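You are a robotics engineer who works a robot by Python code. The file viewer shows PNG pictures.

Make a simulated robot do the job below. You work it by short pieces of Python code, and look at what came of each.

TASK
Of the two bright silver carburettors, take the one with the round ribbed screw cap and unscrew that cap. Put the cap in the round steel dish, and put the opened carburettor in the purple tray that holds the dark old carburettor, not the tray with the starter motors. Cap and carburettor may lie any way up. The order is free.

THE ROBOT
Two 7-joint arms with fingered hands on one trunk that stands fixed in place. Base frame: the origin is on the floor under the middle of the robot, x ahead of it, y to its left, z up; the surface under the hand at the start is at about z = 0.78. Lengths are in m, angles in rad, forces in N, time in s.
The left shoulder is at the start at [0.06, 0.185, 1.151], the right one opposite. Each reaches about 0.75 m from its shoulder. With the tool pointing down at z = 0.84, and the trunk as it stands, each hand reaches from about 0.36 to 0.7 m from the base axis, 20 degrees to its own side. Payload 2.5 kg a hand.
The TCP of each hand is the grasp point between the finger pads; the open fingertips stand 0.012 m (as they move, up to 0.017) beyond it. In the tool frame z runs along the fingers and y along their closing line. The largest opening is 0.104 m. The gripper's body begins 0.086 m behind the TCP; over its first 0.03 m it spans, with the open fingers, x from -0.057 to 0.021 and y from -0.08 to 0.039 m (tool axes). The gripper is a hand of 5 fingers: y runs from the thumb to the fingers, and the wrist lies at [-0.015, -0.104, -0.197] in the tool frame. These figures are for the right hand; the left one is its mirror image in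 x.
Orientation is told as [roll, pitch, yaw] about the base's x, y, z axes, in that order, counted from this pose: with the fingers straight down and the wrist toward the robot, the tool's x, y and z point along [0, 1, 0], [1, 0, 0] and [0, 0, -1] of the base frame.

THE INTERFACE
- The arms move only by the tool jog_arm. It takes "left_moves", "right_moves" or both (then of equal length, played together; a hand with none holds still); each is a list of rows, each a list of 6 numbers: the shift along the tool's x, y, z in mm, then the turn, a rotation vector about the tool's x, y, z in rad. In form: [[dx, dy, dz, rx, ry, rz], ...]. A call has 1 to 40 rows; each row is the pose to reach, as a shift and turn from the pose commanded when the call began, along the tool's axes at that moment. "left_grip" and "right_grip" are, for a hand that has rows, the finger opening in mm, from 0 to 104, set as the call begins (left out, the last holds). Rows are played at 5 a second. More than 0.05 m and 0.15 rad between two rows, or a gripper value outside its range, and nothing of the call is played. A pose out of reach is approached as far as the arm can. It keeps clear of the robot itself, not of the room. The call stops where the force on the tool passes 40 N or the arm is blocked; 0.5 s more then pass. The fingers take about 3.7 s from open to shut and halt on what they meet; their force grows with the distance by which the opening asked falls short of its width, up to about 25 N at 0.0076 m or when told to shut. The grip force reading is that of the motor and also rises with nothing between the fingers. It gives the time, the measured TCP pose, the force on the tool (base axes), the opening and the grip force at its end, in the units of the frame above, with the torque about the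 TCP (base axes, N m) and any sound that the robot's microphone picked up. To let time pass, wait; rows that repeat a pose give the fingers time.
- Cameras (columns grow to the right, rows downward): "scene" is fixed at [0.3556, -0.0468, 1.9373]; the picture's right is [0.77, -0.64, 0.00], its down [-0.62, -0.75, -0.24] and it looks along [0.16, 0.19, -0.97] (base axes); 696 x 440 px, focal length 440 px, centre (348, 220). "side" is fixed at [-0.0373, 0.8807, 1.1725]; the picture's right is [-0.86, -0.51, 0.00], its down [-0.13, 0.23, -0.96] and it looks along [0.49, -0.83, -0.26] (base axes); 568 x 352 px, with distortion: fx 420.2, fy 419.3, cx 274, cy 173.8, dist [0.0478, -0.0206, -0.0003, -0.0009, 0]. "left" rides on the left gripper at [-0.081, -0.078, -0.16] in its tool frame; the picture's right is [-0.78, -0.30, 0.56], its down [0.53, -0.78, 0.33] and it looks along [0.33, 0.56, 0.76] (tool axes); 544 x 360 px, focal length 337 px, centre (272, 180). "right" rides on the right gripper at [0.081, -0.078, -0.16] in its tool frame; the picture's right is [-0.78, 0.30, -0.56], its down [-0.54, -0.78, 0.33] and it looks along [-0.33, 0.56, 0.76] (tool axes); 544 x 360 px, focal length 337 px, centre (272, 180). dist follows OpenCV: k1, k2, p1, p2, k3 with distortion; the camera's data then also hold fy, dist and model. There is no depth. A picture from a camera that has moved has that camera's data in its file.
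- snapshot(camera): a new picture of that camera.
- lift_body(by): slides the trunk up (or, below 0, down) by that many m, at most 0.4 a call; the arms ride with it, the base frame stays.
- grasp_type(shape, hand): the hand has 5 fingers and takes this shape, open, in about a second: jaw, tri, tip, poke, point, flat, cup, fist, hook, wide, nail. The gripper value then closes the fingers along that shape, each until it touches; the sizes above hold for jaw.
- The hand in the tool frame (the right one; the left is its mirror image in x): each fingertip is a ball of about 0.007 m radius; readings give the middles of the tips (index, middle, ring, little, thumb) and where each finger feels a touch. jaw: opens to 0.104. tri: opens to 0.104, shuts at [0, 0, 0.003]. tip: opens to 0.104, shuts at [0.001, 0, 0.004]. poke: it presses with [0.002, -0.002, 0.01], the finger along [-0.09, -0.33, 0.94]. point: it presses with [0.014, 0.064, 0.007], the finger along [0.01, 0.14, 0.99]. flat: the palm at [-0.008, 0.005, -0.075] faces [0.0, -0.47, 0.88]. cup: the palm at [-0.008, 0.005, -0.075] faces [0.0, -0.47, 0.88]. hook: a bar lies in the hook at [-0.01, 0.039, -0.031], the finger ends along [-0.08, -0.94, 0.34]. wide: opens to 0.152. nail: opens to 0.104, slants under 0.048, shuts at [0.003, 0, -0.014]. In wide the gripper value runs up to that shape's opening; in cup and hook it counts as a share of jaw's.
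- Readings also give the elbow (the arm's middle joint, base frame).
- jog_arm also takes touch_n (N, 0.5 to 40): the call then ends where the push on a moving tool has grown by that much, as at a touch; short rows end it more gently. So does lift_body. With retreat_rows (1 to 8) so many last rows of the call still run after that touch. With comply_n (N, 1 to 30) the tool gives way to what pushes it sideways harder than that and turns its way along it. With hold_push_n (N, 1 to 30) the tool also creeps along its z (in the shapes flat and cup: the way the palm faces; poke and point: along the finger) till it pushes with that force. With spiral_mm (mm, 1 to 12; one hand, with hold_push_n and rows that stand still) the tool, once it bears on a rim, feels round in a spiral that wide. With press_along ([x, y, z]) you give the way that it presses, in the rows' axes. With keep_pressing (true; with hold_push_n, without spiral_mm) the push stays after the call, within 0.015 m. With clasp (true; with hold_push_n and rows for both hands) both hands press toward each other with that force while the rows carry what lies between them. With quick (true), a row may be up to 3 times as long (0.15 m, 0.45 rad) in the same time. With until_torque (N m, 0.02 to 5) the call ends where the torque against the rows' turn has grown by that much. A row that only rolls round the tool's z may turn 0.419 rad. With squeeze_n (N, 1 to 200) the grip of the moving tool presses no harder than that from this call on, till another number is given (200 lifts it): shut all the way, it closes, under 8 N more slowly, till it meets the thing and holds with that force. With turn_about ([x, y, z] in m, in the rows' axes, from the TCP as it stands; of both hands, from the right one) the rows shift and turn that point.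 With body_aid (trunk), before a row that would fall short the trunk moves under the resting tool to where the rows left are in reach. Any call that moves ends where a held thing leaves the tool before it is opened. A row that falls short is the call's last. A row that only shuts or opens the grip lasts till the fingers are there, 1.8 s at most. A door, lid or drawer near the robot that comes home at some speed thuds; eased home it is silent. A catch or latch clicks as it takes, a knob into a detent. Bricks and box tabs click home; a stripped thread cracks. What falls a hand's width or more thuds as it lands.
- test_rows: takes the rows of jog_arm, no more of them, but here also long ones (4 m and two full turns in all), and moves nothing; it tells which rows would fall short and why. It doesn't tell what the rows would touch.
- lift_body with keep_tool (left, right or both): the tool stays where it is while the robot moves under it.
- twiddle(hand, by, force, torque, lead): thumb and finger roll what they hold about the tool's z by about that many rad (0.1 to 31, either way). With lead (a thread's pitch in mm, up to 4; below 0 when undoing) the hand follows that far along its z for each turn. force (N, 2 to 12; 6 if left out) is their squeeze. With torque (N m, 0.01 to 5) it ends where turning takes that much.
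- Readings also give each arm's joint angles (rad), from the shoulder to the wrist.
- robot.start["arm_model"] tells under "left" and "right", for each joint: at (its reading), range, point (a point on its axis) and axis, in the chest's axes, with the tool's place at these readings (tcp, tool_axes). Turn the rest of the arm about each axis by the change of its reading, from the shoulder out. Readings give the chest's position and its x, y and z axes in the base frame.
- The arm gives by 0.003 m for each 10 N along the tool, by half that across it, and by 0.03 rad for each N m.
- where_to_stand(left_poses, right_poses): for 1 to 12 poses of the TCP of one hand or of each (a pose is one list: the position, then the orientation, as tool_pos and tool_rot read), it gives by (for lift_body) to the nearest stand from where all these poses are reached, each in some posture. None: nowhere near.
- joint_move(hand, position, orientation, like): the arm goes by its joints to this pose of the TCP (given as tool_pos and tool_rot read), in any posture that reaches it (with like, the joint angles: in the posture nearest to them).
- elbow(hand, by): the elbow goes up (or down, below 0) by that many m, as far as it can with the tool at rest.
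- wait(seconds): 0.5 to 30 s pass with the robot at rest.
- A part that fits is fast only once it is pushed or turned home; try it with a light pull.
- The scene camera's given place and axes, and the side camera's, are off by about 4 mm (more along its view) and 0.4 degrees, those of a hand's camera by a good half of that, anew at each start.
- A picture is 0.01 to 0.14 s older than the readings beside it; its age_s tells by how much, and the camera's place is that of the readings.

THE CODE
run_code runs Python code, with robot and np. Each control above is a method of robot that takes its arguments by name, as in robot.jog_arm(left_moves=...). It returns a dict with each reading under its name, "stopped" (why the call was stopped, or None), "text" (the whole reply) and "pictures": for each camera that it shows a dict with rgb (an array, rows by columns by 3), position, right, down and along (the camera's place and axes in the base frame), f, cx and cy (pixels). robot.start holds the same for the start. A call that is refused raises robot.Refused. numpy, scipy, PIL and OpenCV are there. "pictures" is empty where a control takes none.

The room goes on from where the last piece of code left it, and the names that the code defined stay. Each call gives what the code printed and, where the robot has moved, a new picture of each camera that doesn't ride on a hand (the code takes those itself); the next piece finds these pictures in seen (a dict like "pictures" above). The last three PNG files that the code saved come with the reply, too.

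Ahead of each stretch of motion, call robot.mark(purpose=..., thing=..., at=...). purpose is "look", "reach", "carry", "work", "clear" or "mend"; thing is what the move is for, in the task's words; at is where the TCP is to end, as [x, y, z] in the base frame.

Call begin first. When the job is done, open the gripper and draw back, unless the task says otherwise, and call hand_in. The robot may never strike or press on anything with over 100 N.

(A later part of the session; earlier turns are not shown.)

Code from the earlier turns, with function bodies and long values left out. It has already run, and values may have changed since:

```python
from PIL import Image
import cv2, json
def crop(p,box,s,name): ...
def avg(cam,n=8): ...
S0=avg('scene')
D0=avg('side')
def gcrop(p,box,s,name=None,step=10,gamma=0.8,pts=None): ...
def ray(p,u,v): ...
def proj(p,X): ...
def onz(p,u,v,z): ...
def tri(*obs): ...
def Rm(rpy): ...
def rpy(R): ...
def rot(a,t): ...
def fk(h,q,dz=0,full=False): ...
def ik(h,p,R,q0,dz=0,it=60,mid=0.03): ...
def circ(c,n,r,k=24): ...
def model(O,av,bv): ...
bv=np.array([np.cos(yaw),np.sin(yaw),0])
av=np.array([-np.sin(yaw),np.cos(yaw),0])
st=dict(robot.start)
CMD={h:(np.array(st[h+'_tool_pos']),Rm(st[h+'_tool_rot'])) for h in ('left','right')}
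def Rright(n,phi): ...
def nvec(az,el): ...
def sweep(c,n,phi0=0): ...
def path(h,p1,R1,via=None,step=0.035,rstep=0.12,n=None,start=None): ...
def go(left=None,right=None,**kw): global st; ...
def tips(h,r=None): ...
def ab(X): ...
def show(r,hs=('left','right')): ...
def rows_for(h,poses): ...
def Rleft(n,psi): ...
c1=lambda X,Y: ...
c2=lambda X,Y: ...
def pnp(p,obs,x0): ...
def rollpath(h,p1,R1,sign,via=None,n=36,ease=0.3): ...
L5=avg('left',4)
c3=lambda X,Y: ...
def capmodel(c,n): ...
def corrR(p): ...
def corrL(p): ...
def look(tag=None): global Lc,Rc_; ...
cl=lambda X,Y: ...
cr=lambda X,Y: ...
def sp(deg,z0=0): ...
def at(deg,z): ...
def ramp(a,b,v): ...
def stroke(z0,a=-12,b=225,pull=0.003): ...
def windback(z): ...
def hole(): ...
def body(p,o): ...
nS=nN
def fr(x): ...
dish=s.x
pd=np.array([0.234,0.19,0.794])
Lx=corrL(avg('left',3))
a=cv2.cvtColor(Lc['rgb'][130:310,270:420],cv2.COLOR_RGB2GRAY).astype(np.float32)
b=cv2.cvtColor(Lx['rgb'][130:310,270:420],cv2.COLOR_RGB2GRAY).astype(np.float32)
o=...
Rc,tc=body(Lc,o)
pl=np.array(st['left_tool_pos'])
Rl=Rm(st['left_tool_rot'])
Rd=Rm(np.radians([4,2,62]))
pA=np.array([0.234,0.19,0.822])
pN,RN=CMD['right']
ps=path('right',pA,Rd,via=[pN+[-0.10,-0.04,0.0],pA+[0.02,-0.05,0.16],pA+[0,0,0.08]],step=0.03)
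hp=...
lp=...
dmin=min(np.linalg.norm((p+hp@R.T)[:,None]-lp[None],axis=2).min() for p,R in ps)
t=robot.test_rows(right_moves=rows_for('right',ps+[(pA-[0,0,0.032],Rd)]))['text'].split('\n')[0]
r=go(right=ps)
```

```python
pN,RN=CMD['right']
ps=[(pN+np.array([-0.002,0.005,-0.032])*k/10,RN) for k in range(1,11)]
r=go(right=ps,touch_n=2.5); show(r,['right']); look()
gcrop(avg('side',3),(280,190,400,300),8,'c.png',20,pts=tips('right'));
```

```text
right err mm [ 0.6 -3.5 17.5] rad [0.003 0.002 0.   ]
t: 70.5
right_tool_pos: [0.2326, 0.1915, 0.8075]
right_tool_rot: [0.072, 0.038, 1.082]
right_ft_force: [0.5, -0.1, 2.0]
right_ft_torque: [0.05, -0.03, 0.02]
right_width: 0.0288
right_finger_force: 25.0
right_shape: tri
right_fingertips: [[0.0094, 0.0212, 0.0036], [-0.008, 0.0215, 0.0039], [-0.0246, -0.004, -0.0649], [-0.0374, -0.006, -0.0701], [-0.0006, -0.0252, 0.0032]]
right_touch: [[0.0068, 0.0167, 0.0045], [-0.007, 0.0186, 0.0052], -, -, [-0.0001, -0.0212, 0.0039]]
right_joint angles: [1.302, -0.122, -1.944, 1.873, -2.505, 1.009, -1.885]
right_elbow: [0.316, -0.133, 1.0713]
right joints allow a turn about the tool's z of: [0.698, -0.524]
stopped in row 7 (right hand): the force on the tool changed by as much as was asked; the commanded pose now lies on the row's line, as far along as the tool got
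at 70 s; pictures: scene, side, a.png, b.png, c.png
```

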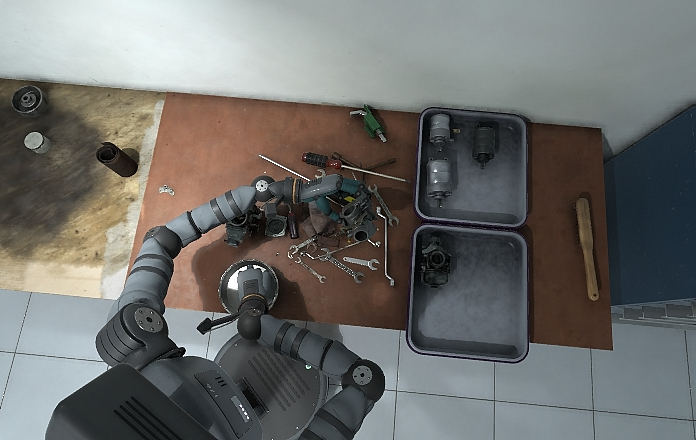

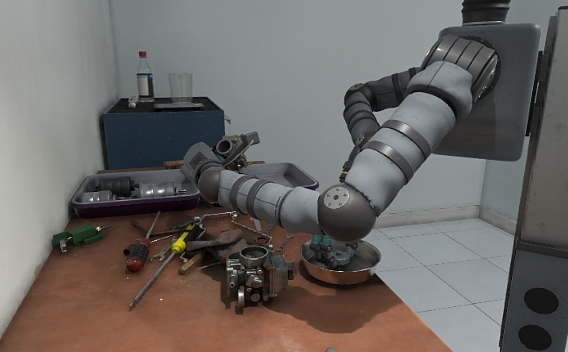

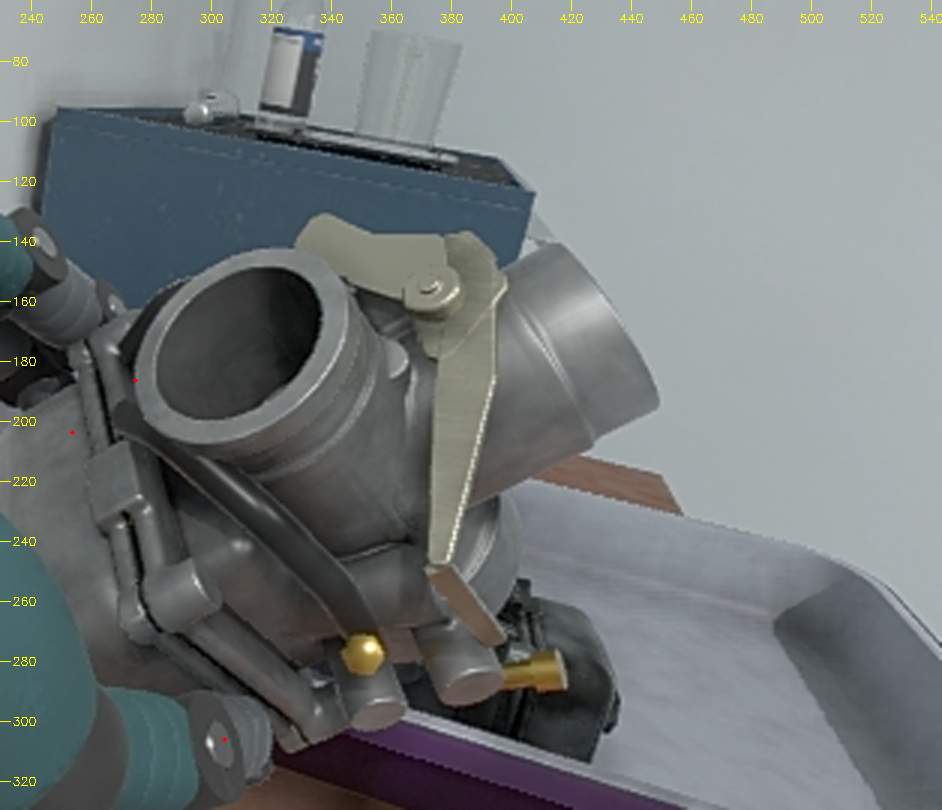

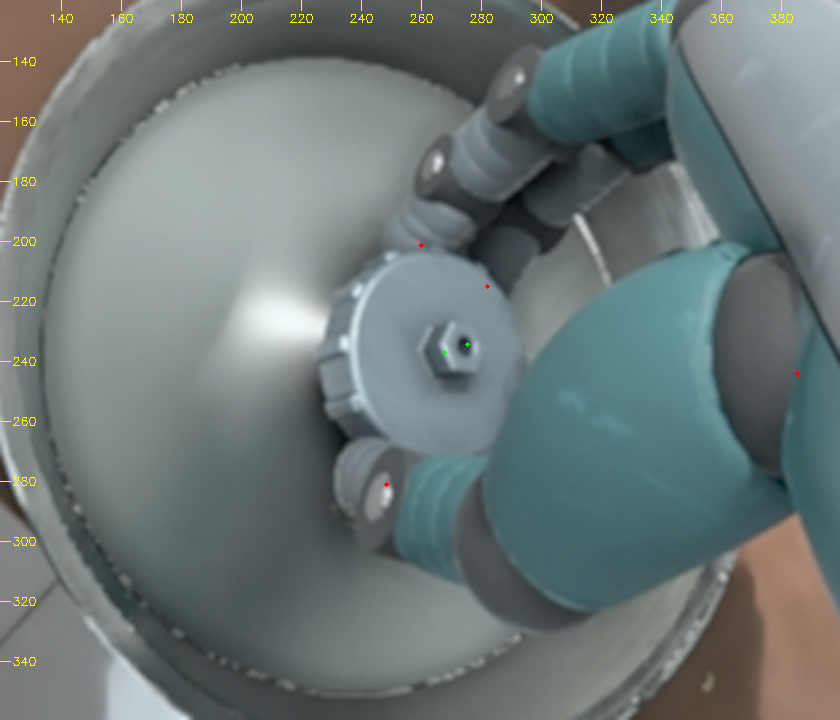

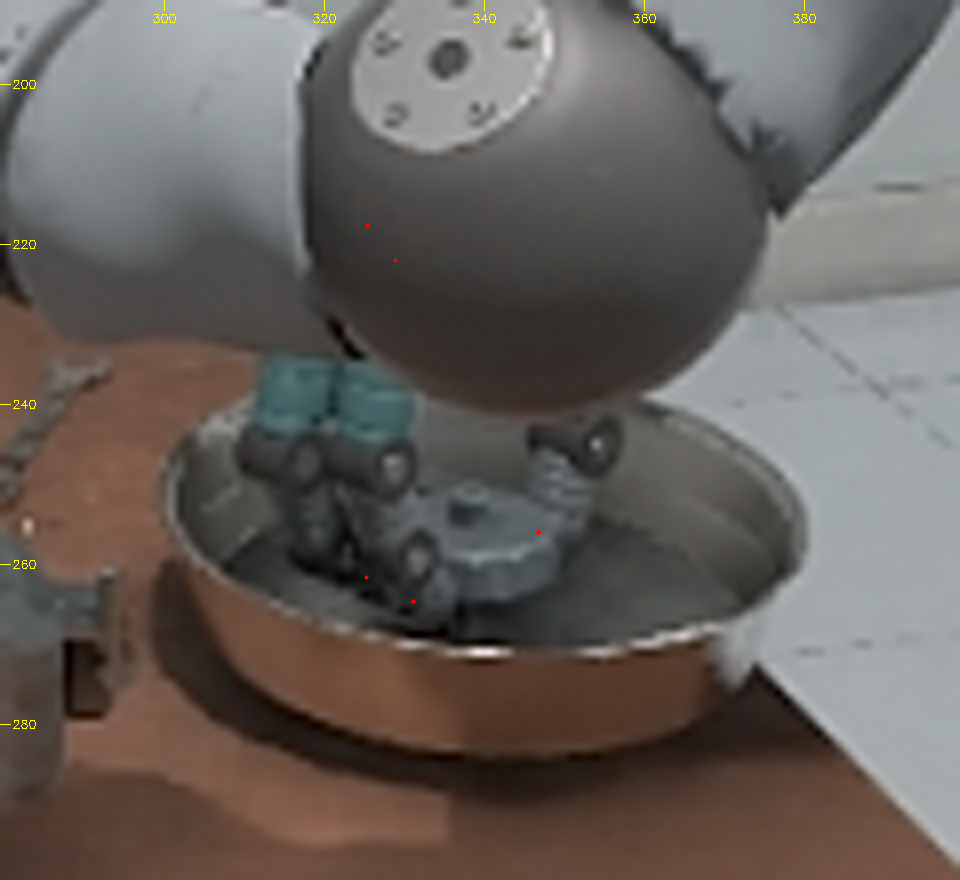

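```python
U=np.array([1,-1,0])/2**.5; V=np.array([1,1,0])/2**.5
uvz=lambda X:np.round([X@U,X@V,X[2]],3)
print('dark bore',[uvz(np.array(tri((S0,437.3,258.5),(D0,237.5,173.8))[0]))])
# rectified top views
def rect(p,z,u0=0.40,u1=0.76,v0=0.16,v1=0.53,s=2500):
    uu,vv=np.meshgrid(np.arange(u0,u1,1/s),np.arange(v1,v0,-1/s)); X=uu[...,None]*U+vv[...,None]*V+[0,0,z]-p['position']
    mx=p['cx']+p['f']*(X@p['right'])/(X@p['along']); my=p['cy']+p['f']*(X@p['down'])/(X@p['along'])
    im=cv2.remap((255*(p['rgb']/255.)**0.6).astype(np.uint8),mx.astype(np.float32),my.astype(np.float32),cv2.INTER_CUBIC)
    for u in np.arange(0.45,u1,0.05): X_=int((u-u0)*s); cv2.line(im,(X_,0),(X_,im.shape[0]),(255,255,0),1); cv2.putText(im,'%.2f'%u,(X_+2,12),0,0.4,(255,255,0))
    for v in np.arange(0.2,v1,0.05): Y_=int((v1-v)*s); cv2.line(im,(0,Y_),(im.shape[1],Y_),(255,255,0),1); cv2.putText(im,'%.2f'%v,(2,Y_-2),0,0.4,(255,255,0))
    return im
Image.fromarray(rect(S0,0.825)).save('a.png')
def box(u0,u1,v0,v1,z,col):
    return [(*(u*U+v*V+[0,0,z]),col) for t in np.linspace(0,1,25) for u,v in((u0+(u1-u0)*t,v0),(u0+(u1-u0)*t,v1),(u0,v0+(v1-v0)*t),(u1,v0+(v1-v0)*t))]
Bx=box(0.425,0.725,0.182,0.505,0.835,(255,0,0))+box(0.45,0.70,0.21,0.48,0.785,(0,255,0))
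gcrop(D0,(185,145,335,225),7,'b.png',20,pts=Bx)
gcrop(corrL(L5),(300,150,544,360),4,'c.png',20,pts=Bx)
Lx=corrL(avg('left',3))
Rc,tc=body(Lx,{k:cl(*v) for k,v in dict(bore=(241,346),screw=(363,654),pivot=(431,287),lever=(439,569),pipe=(563,669),nip=(692,281),idle=(379,714),idle2=(471,689),levfar=(326,214)).items()})
pl=np.array(st['left_tool_pos']);Rl=Rm(st['left_tool_rot'])
RcT=Rl.T@Rc; OT=Rl.T@(tc-pl); print(OT,np.degrees(rpy(RcT.T)))
```

```text
dark bore [array([0.488, 0.412, 0.86 ])]
res 0.99 n [-0.422 -0.609  0.672] rise mm [1.6] [-0.4 -0.8]
[-0.03897152 -0.00313802  0.00365247] [ -6.10106913 -13.35450267  11.78835123]
at 70 s; pictures: a.png, b.png, c.png
```

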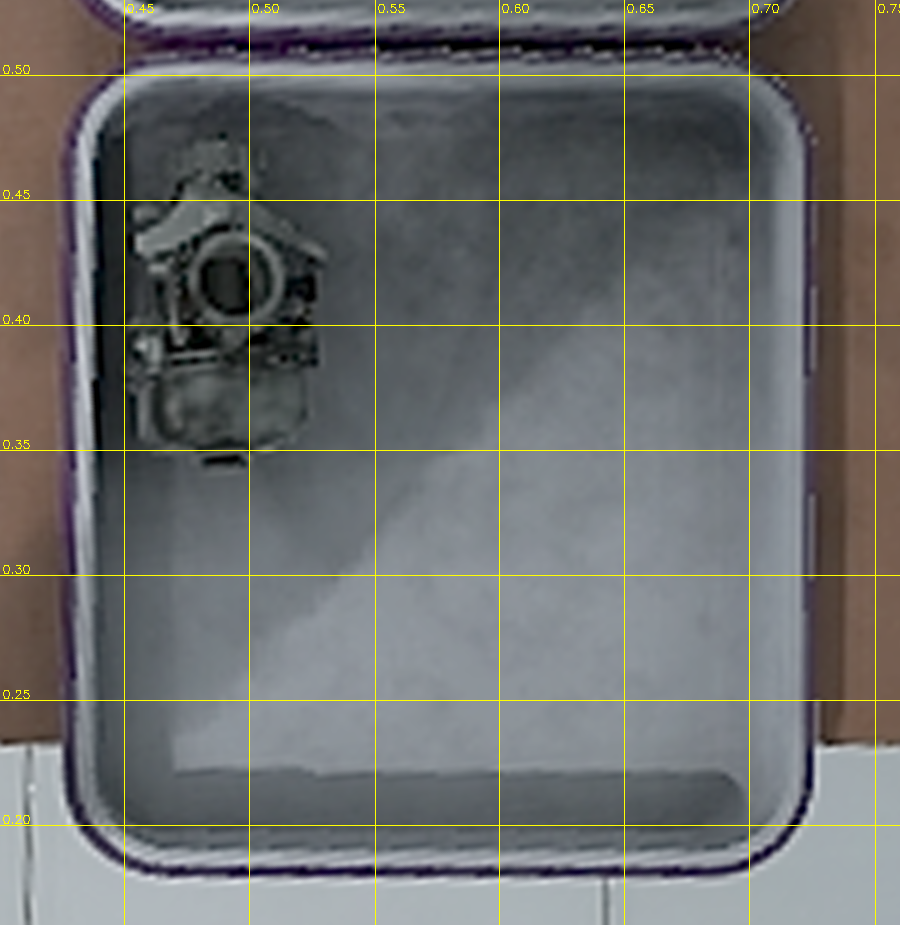

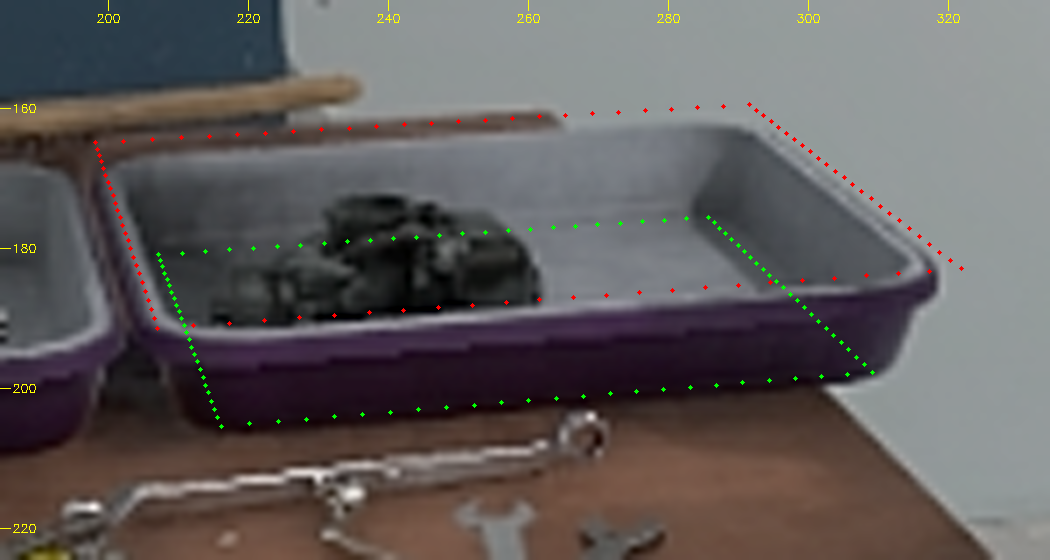

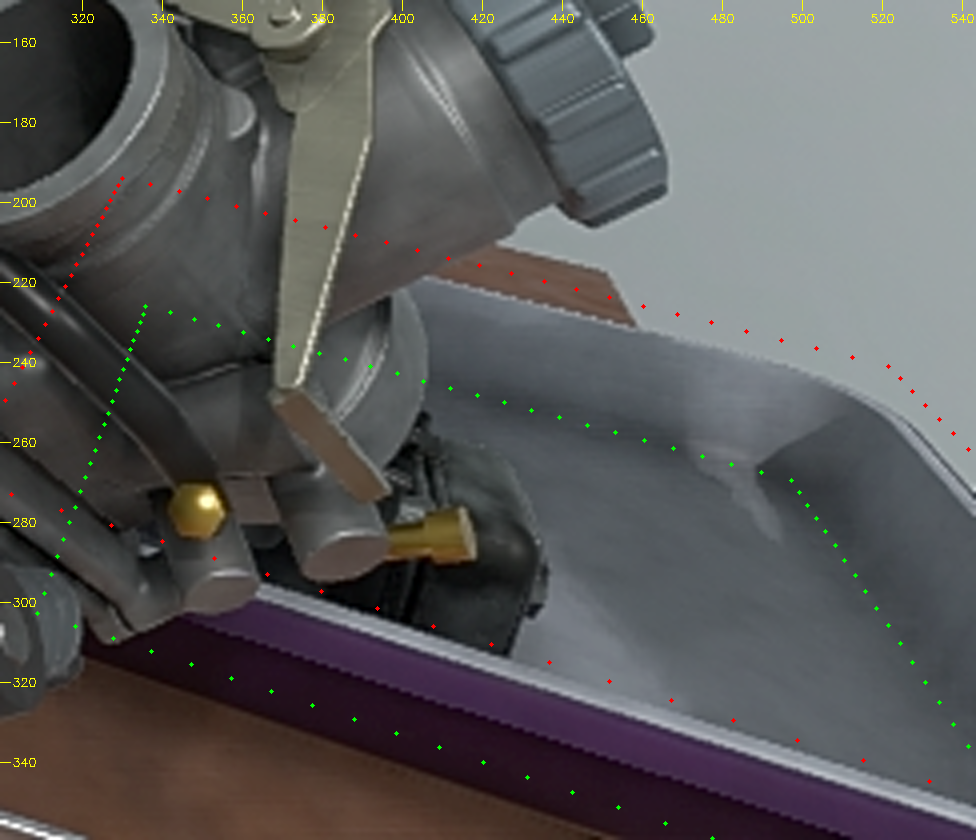

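```python
pN,RN=CMD['right']
p1=pN+[0,0,0.0015]; pE=np.array([0.29,-0.29,1.0]); RE=Rm(np.radians([0,-10,15]))
ps=[(p1,RN)]*4+path('right',pE,RE,via=[p1+[0,0,0.10],p1+[0.02,-0.01,0.17],[0.40,-0.05,1.0]],start=(p1,RN),step=0.038)
t=robot.test_rows(right_moves=rows_for('right',ps))['text'].split('\n')[0]; print(len(ps),t); print(np.round([p for p,R in ps[4:10]],3))
assert t.startswith('every')
robot.mark(purpose='clear',thing='round ribbed screw cap',at=[float(x) for x in pE])
r=go(right=ps,right_grip=54); show(r)
gcrop(avg('scene',4),(200,240,300,340),7,'a.png',20,gamma=1.3); gcrop(avg('side',3),(280,190,400,300),7,'c.png',20);
```

```text
24 right hand would fall short: row 15, 16, 17, 18, 19, 20, 21, 22, 23, 24 (row 15: joint 4 at its end (1 is at the shoulder); short by 0.038 m and 0.052 rad; the last pose is in reach with the trunk moved by -0.1 m; with body_aid the robot looks for a place from which the rows are in reach)
[[0.233 0.191 0.826]
 [0.234 0.19  0.847]
 [0.238 0.186 0.872]
 [0.245 0.176 0.897]
 [0.256 0.159 0.92 ]
 [0.269 0.135 0.939]]
Traceback (most recent call last):
  File "code43", line 6, in <module>
    assert t.startswith('every')
           ~~~~~~~~~~~~^^^^^^^^^
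AssertionError
at 70 s; pictures: scene, side
```

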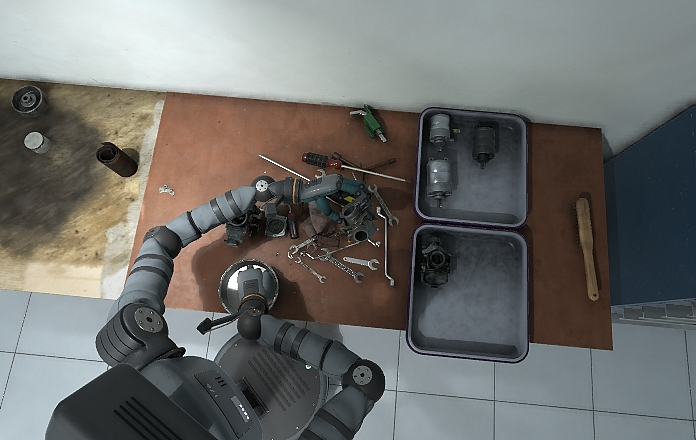

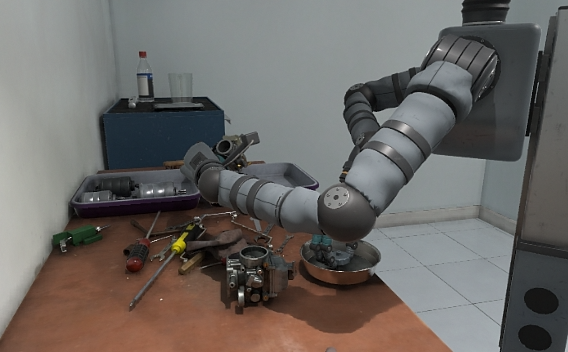

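```python
pE=np.array([0.32,-0.33,0.96]); RE=Rm(np.radians([0,-8,55]))
ps=[(p1,RN)]*4+path('right',pE,RE,via=[p1+[0,0,0.10],p1+[0.03,-0.01,0.15],[0.44,-0.05,0.95]],start=(p1,RN),step=0.038)
t=robot.test_rows(right_moves=rows_for('right',ps))['text'].split('\n')[0]; print(len(ps),t); print(np.round([p for p,R in ps[4::2]],3))
lp2=np.vstack([lp,[[0.5,0.1,1.0],[0.52,0.12,0.96]]])
print(min(np.linalg.norm((p+hp@R.T)[:,None]-lp2[None],axis=2).min() for p,R in ps))
assert t.startswith('every')
robot.mark(purpose='clear',thing='round ribbed screw cap',at=[float(x) for x in pE])
r=go(right=ps,right_grip=54); show(r)
gcrop(avg('scene',4),(200,240,300,340),7,'a.png',20,gamma=1.3); gcrop(avg('side',3),(280,190,400,300),7,'c.png',20);
```

```text
26 right hand would fall short: row 18, 19, 20, 21, 22, 23, 24, 25, 26 (row 18: joint 7 at its end (1 is at the shoulder); short by 0.009 m and 0.035 rad; another posture of the arm reaches the last pose; with body_aid the robot looks for a place from which the rows are in reach)
[[ 0.233  0.191  0.825]
 [ 0.239  0.186  0.867]
 [ 0.262  0.159  0.908]
 [ 0.293  0.11   0.931]
 [ 0.322  0.049  0.943]
 [ 0.343 -0.019  0.95 ]
 [ 0.356 -0.09   0.953]
 [ 0.358 -0.158  0.955]
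 [ 0.352 -0.221  0.957]
 [ 0.34  -0.274  0.958]
 [ 0.326 -0.315  0.959]]
0.11917391387927148
Traceback (most recent call last):
  File "code44", line 7, in <module>
    assert t.startswith('every')
           ~~~~~~~~~~~~^^^^^^^^^
AssertionError
at 70 s; pictures: scene, side
```

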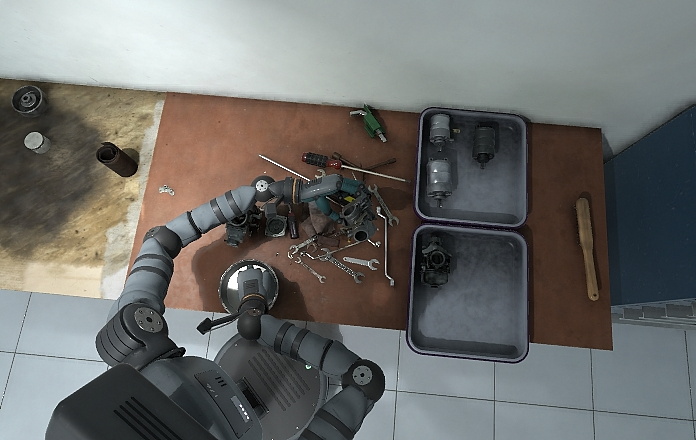

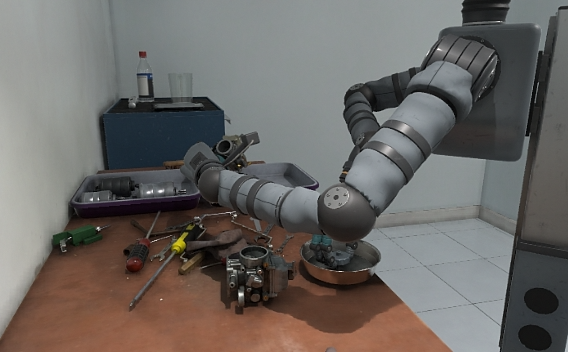

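```python
good=[]
for pE,o in (([0.40,-0.34,0.96],[0,0,0]),([0.40,-0.34,0.96],[0,0,-20]),([0.38,-0.32,0.96],[25,0,0]),([0.38,-0.34,0.95],[20,0,-15]),([0.42,-0.36,0.95],[15,-10,0])):
    pE=np.array(pE); RE=Rm(np.radians(o))
    ps=[(p1,RN)]*4+path('right',pE,RE,via=[p1+[0,0,0.10],p1+[0.04,-0.01,0.15],[0.46,-0.05,0.95]],start=(p1,RN),step=0.038)
    t=robot.test_rows(right_moves=rows_for('right',ps))['text'].split('\n')[0]
    print(pE,o,len(ps),t,min(np.linalg.norm((p+hp@R.T)[:,None]-lp2[None],axis=2).min() for p,R in ps).round(3))
    if t.startswith('every'): good.append((pE,ps))
```

```text
[ 0.4  -0.34  0.96] [0, 0, 0] 26 every row is in reach 0.116
[ 0.4  -0.34  0.96] [0, 0, -20] 26 every row is in reach 0.116
[ 0.38 -0.32  0.96] [25, 0, 0] 26 every row is in reach 0.119
[ 0.38 -0.34  0.95] [20, 0, -15] 26 every row is in reach 0.12
[ 0.42 -0.36  0.95] [15, -10, 0] 27 every row is in reach 0.118
at 70 s; pictures: scene, side
```

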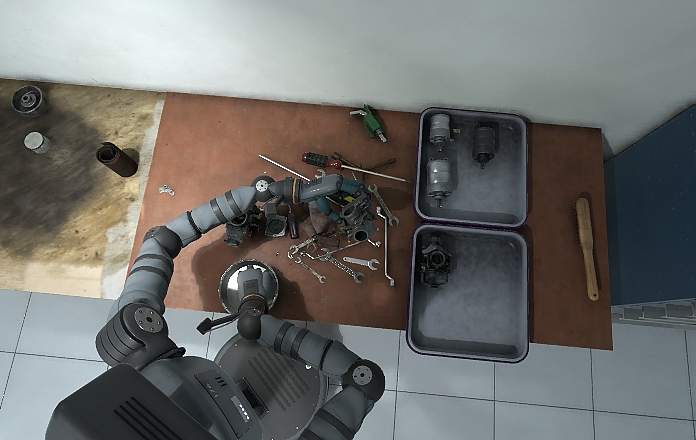

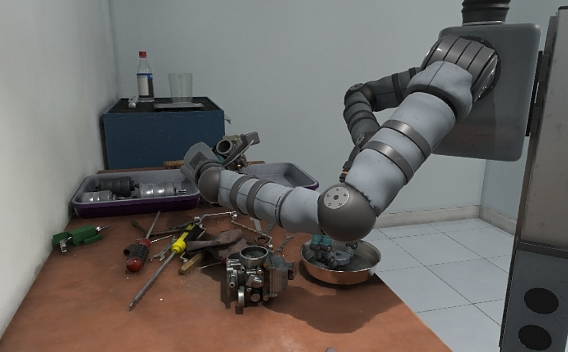

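```python
pE,ps=good[2]
robot.mark(purpose='clear',thing='round ribbed screw cap',at=[float(x) for x in pE])
r=go(right=ps,right_grip=54); show(r)
gcrop(avg('scene',4),(200,240,300,340),7,'a.png',20,gamma=1.3); gcrop(avg('side',3),(280,190,400,300),7,'c.png',20)
Lx=corrL(avg('left',3)); gcrop(Lx,(230,60,544,330),3,'b.png',20,gamma=0.7,pts=tips('left'));
```

```text
right err mm [-0.4 -1.5 -3.8] rad [-0.002  0.002 -0.003]
t: 76.6
left_tool_pos: [0.5442, 0.1498, 0.9398]
left_tool_rot: [-1.016, -0.563, -0.011]
left_ft_force: [0.7, 0.4, -4.3]
left_ft_torque: [0.07, -0.01, -0.02]
left_width: 0.0504
left_finger_force: 24.9
left_shape: tri
left_fingertips: [[-0.0095, 0.035, 0.0037], [0.0106, 0.0334, 0.0044], [0.0244, -0.0043, -0.0647], [0.037, -0.0067, -0.0696], [0.0003, -0.0381, 0.0033]]
left_touch: [[-0.0094, 0.0306, 0.0016], [0.0098, 0.0298, 0.0029], -, -, [-0.0007, -0.0332, 0.0038]]
left_joint angles: [0.389, 0.757, -0.401, 1.452, 2.302, -0.559, -0.679]
left_elbow: [0.1535, 0.3645, 0.9733]
right_tool_pos: [0.3796, -0.3215, 0.9562]
right_tool_rot: [0.438, -0.003, 0.002]
right_ft_force: [-0.2, 0.7, 0.1]
right_ft_torque: [0.05, 0.01, 0.01]
right_width: 0.0534
right_finger_force: 0.1
right_shape: tri
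right_fingertips: [[0.0095, 0.0338, 0.0035], [-0.0088, 0.0338, 0.0039], [-0.0246, -0.0073, -0.0552], [-0.036, -0.0079, -0.0626], [0.0005, -0.035, 0.0036]]
right_joint angles: [1.255, 1.799, -1.396, 2.007, -1.243, 0.702, -2.95]
right_elbow: [0.02, -0.4509, 1.1685]
right joints allow a turn about the tool's z of: [5.934, 0.0]
at 77 s; pictures: scene, side, a.png, c.png, b.png
```

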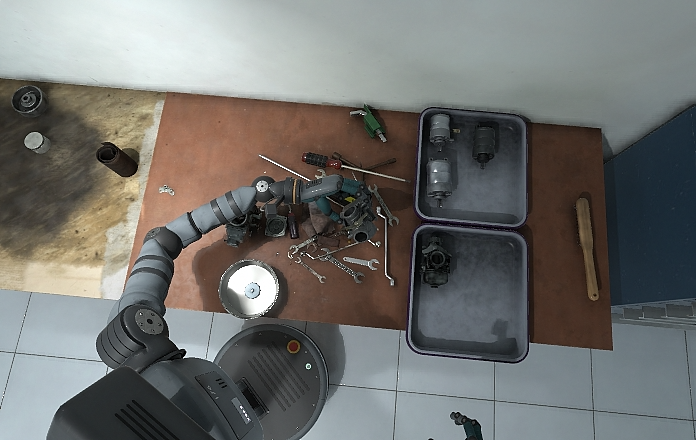

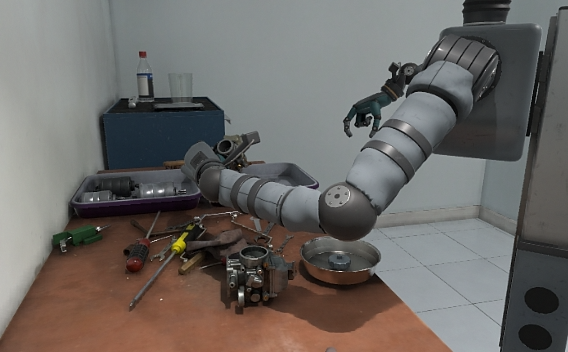

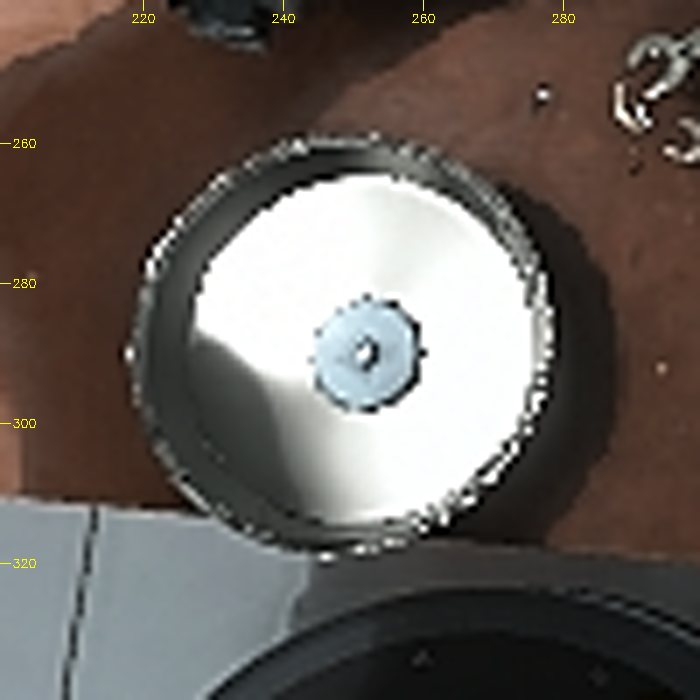

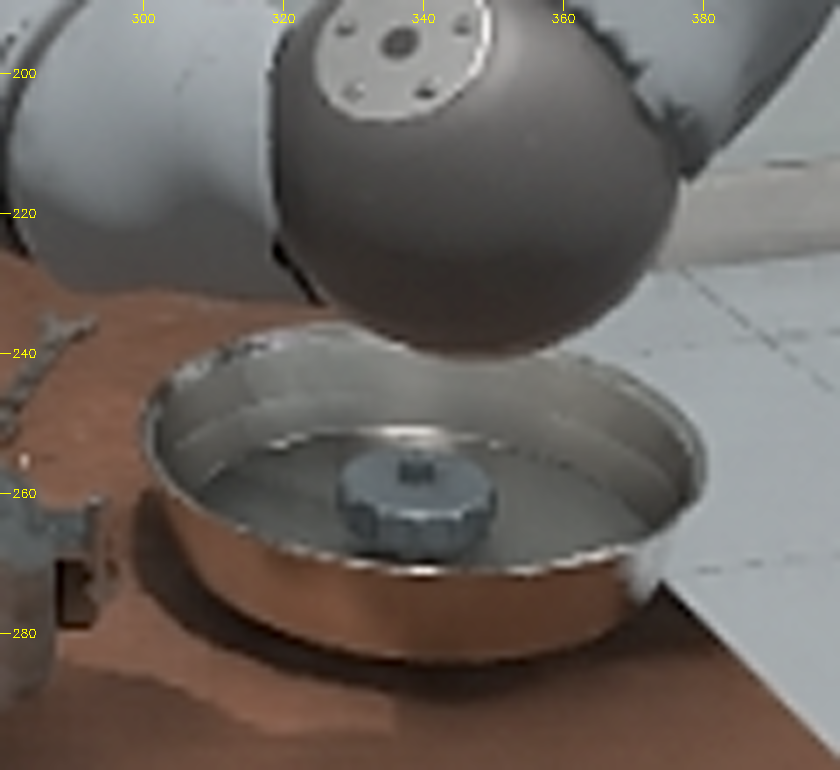

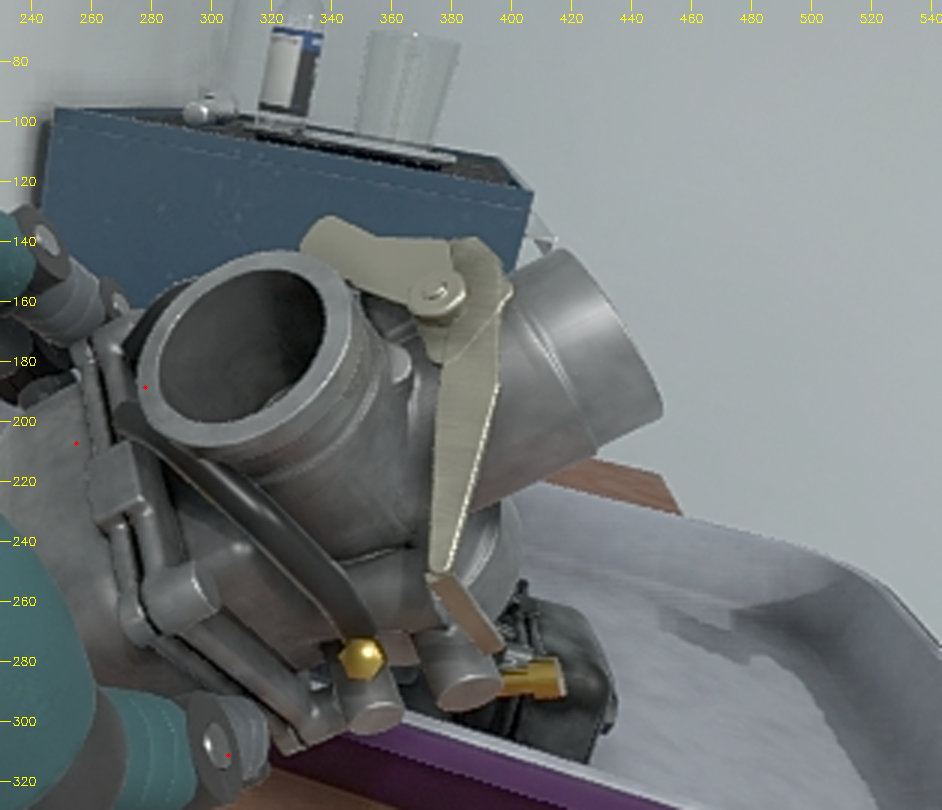

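```python
RT=Rm(np.radians([-6,-16,-29])); pT=0.537*U+0.311*V+[0,0,0.826]; print(pT)
pN,RN=CMD['left']; pTh=pT+[0,0,0.05]
ps=path('left',pTh,RT,via=[pN+[0.0,-0.10,0.03],pT+[-0.015,0.01,0.17],pT+[0,0,0.12]],step=0.025,rstep=0.08)
t=robot.test_rows(left_moves=rows_for('left',ps+[(pT-[0,0,0.006],RT)]))['text'].split('\n')[0]; print(len(ps),t)
cp=np.array([RcT@(a*av+b*bv+[0,0,z])+OT for a,b,z in [(0,0.026,-0.038),(0,-0.026,-0.038),(-0.026,0,-0.038),(0.06,0.028,-0.026),(0.06,-0.028,-0.026),(-0.055,0.017,0),(-0.055,-0.017,0),(0.064,0,0)]])
for p,R in ps[8::2]:
    X=p+cp@R.T; print(uvz(p),'low',X[:,2].min().round(3),'v',(X@V).min().round(3),(X@V).max().round(3))
q=st['left_joint angles']
for p,R in ps+[(pT,RT)]: q,e=ik('left',p,R,q,it=20)
print(q.round(2),e)
assert t.startswith('every')
robot.mark(purpose='carry',thing='opened carburettor',at=[float(x) for x in pT])
r=go(left=ps); show(r,['left'])
Lx=corrL(avg('left',3)); gcrop(Lx,(0,0,544,360),2,'b.png',50,gamma=0.7)
gcrop(avg('scene',4),(390,200,560,380),5,'a.png',20,gamma=0.6); gcrop(avg('side',4),(185,100,335,225),7,'c.png',20);
```

```text
[ 0.59962655 -0.15980613  0.826     ]
20 every row is in reach
[0.404 0.392 0.968] low 0.928 v 0.302 0.412
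[0.443 0.365 0.968] low 0.93 v 0.273 0.387
[0.481 0.34  0.963] low 0.927 v 0.246 0.364
[0.514 0.321 0.946] low 0.91 v 0.226 0.346
[0.533 0.312 0.915] low 0.878 v 0.216 0.338
[0.537 0.311 0.887] low 0.848 v 0.215 0.338
[ 1.1  -0.19 -1.29  0.62  0.69 -0.5   0.52] 8.324159654344608e-05
left err mm [-0.2 -1.6  0.7] rad [-0.     0.     0.005]
t: 82.0
left_tool_pos: [0.5994, -0.1614, 0.8767]
left_tool_rot: [-0.103, -0.28, -0.511]
left_ft_force: [0.7, 0.5, -4.6]
left_ft_torque: [0.05, -0.05, -0.03]
left_width: 0.0506
left_finger_force: 25.0
left_shape: tri
left_fingertips: [[-0.0095, 0.035, 0.0037], [0.0086, 0.0336, 0.0044], [0.0244, -0.0043, -0.0647], [0.037, -0.0067, -0.0696], [0.0011, -0.0383, 0.0031]]
left_touch: [[-0.0077, 0.0312, 0.0038], [0.0091, 0.0297, 0.0032], -, -, [0.0003, -0.0347, 0.0038]]
left_joint angles: [1.257, -0.087, -1.473, 0.855, 0.773, -0.607, 0.728]
left_elbow: [0.3164, 0.1406, 1.0725]
left joints allow a turn about the tool's z of: [0.175, -0.698]
at 82 s; pictures: scene, side, b.png, a.png, c.png
```

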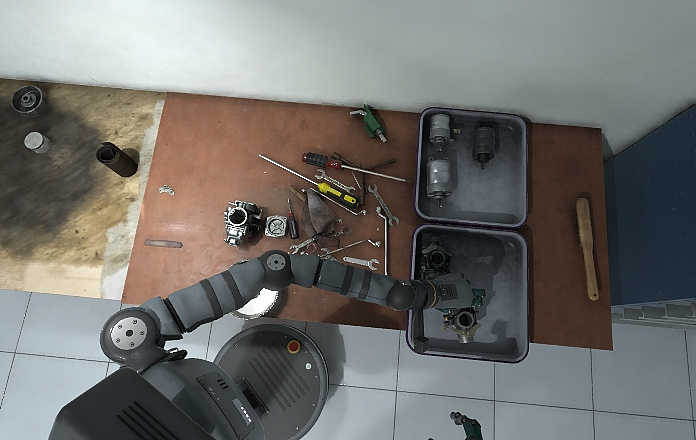

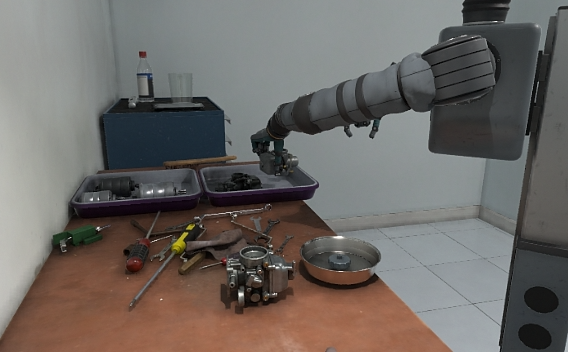

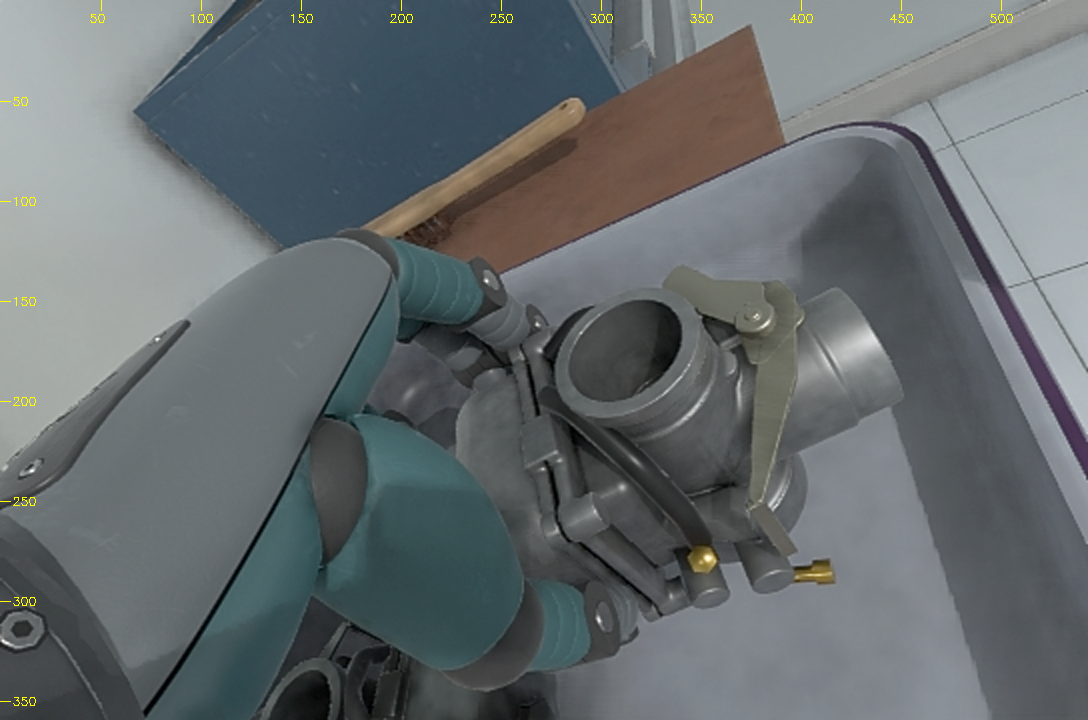

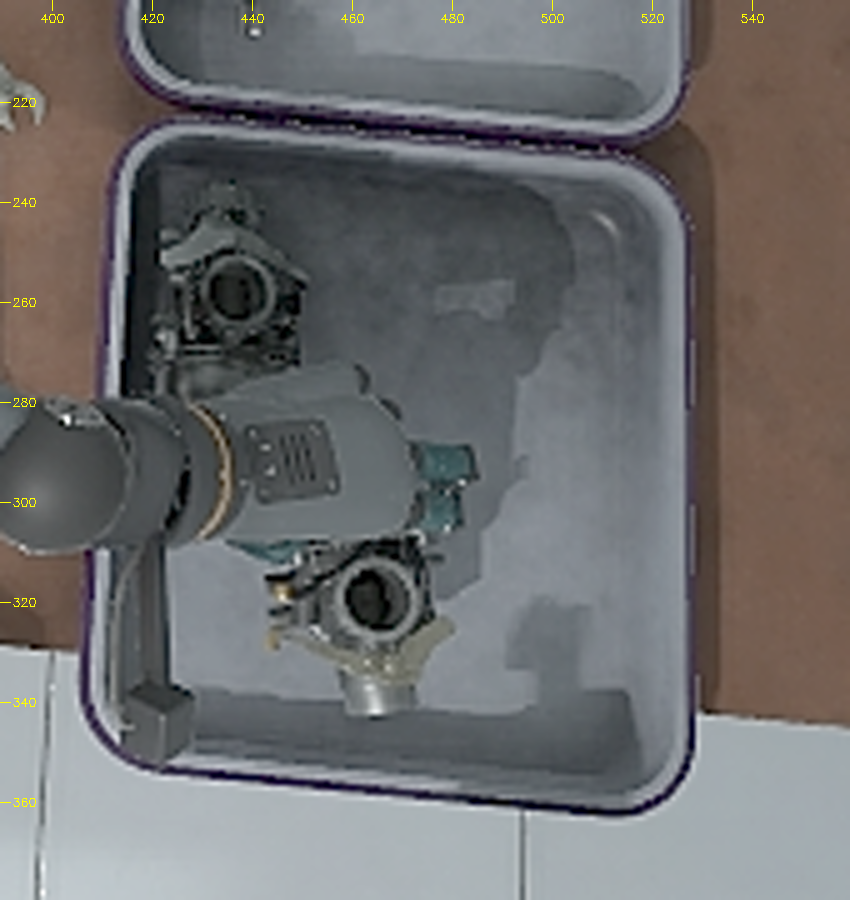

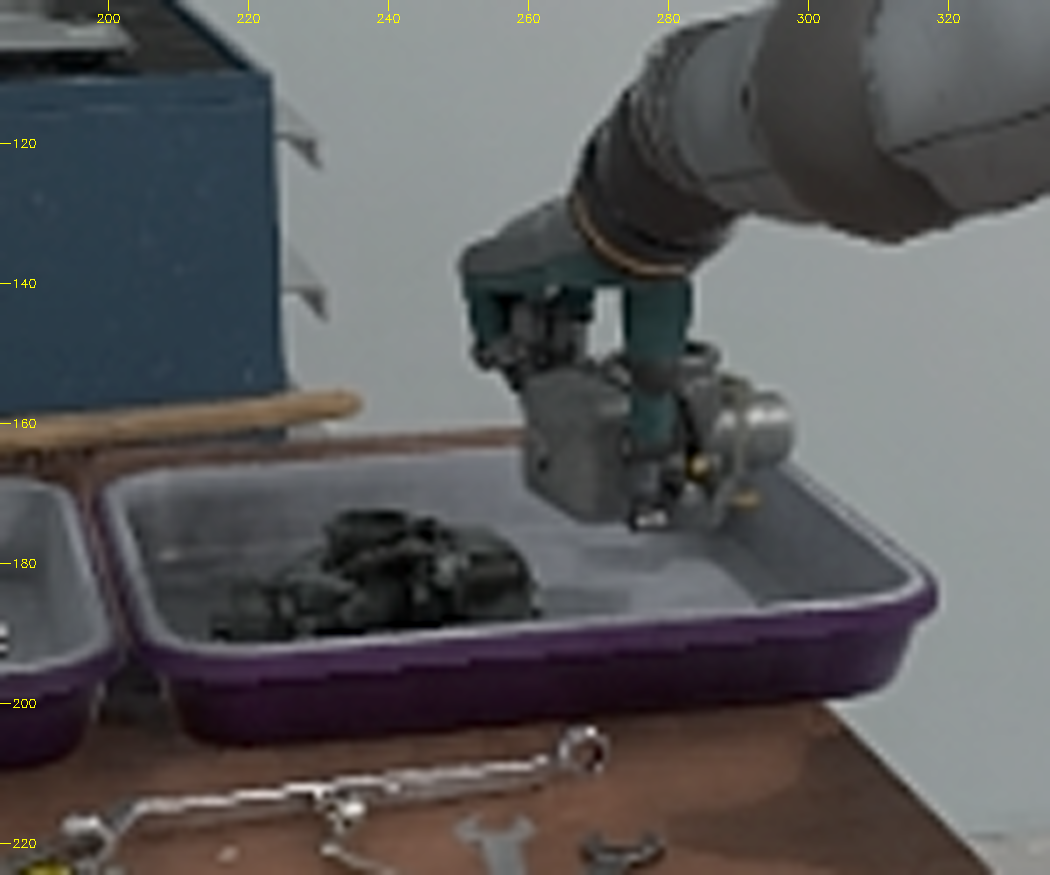

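```python
print('neck end',uvz(onz(S0,465.5,342.5,0.875)),'rim inner',uvz(onz(Lx,512,200,0.828)),'dark end',uvz(onz(Lx,272,347,0.825)))
pN,RN=CMD['left']
ps=[(pN+(np.array([0,0,-0.058])+0.003*U+0.001*V)*k/13,RN) for k in range(1,14)]
r=go(left=ps,touch_n=3.5); show(r,['left'])
Lx=corrL(avg('left',3)); gcrop(Lx,(0,0,544,360),2,'b.png',50,gamma=0.7)
gcrop(avg('scene',4),(390,200,560,380),5,'a.png',20,gamma=0.6); gcrop(avg('side',4),(185,100,335,225),7,'c.png',20);
```

```text
neck end [0.559 0.217 0.875] rim inner [0.558 0.193 0.828] dark end [0.497 0.343 0.825]
left err mm [-0.4 -0.4  5. ] rad [ 0.004 -0.003  0.004]
t: 85.2
left_tool_pos: [0.6021, -0.1616, 0.823]
left_tool_rot: [-0.106, -0.276, -0.511]
left_ft_force: [-0.1, 0.2, -2.7]
left_ft_torque: [0.02, 0.02, 0.0]
left_width: 0.0508
left_finger_force: 24.8
left_shape: tri
left_fingertips: [[-0.009, 0.0357, 0.004], [0.0093, 0.0351, 0.0044], [0.0244, -0.0043, -0.0647], [0.037, -0.0067, -0.0696], [-0.0009, -0.0378, 0.0034]]
left_touch: [[-0.0079, 0.0323, 0.002], [0.0092, 0.0309, 0.0032], -, -, [-0.0012, -0.0327, 0.0046]]
left_joint angles: [1.164, -0.185, -1.478, 0.62, 0.805, -0.454, 0.613]
left_elbow: [0.2984, 0.1172, 1.0501]
left joints allow a turn about the tool's z of: [0.0, -0.349]
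stopped in row 13 (left hand): the force on the tool changed by as much as was asked; the commanded pose now lies on the row's line, as far along as the tool got
at 85 s; pictures: scene, side, b.png, a.png, c.png
```

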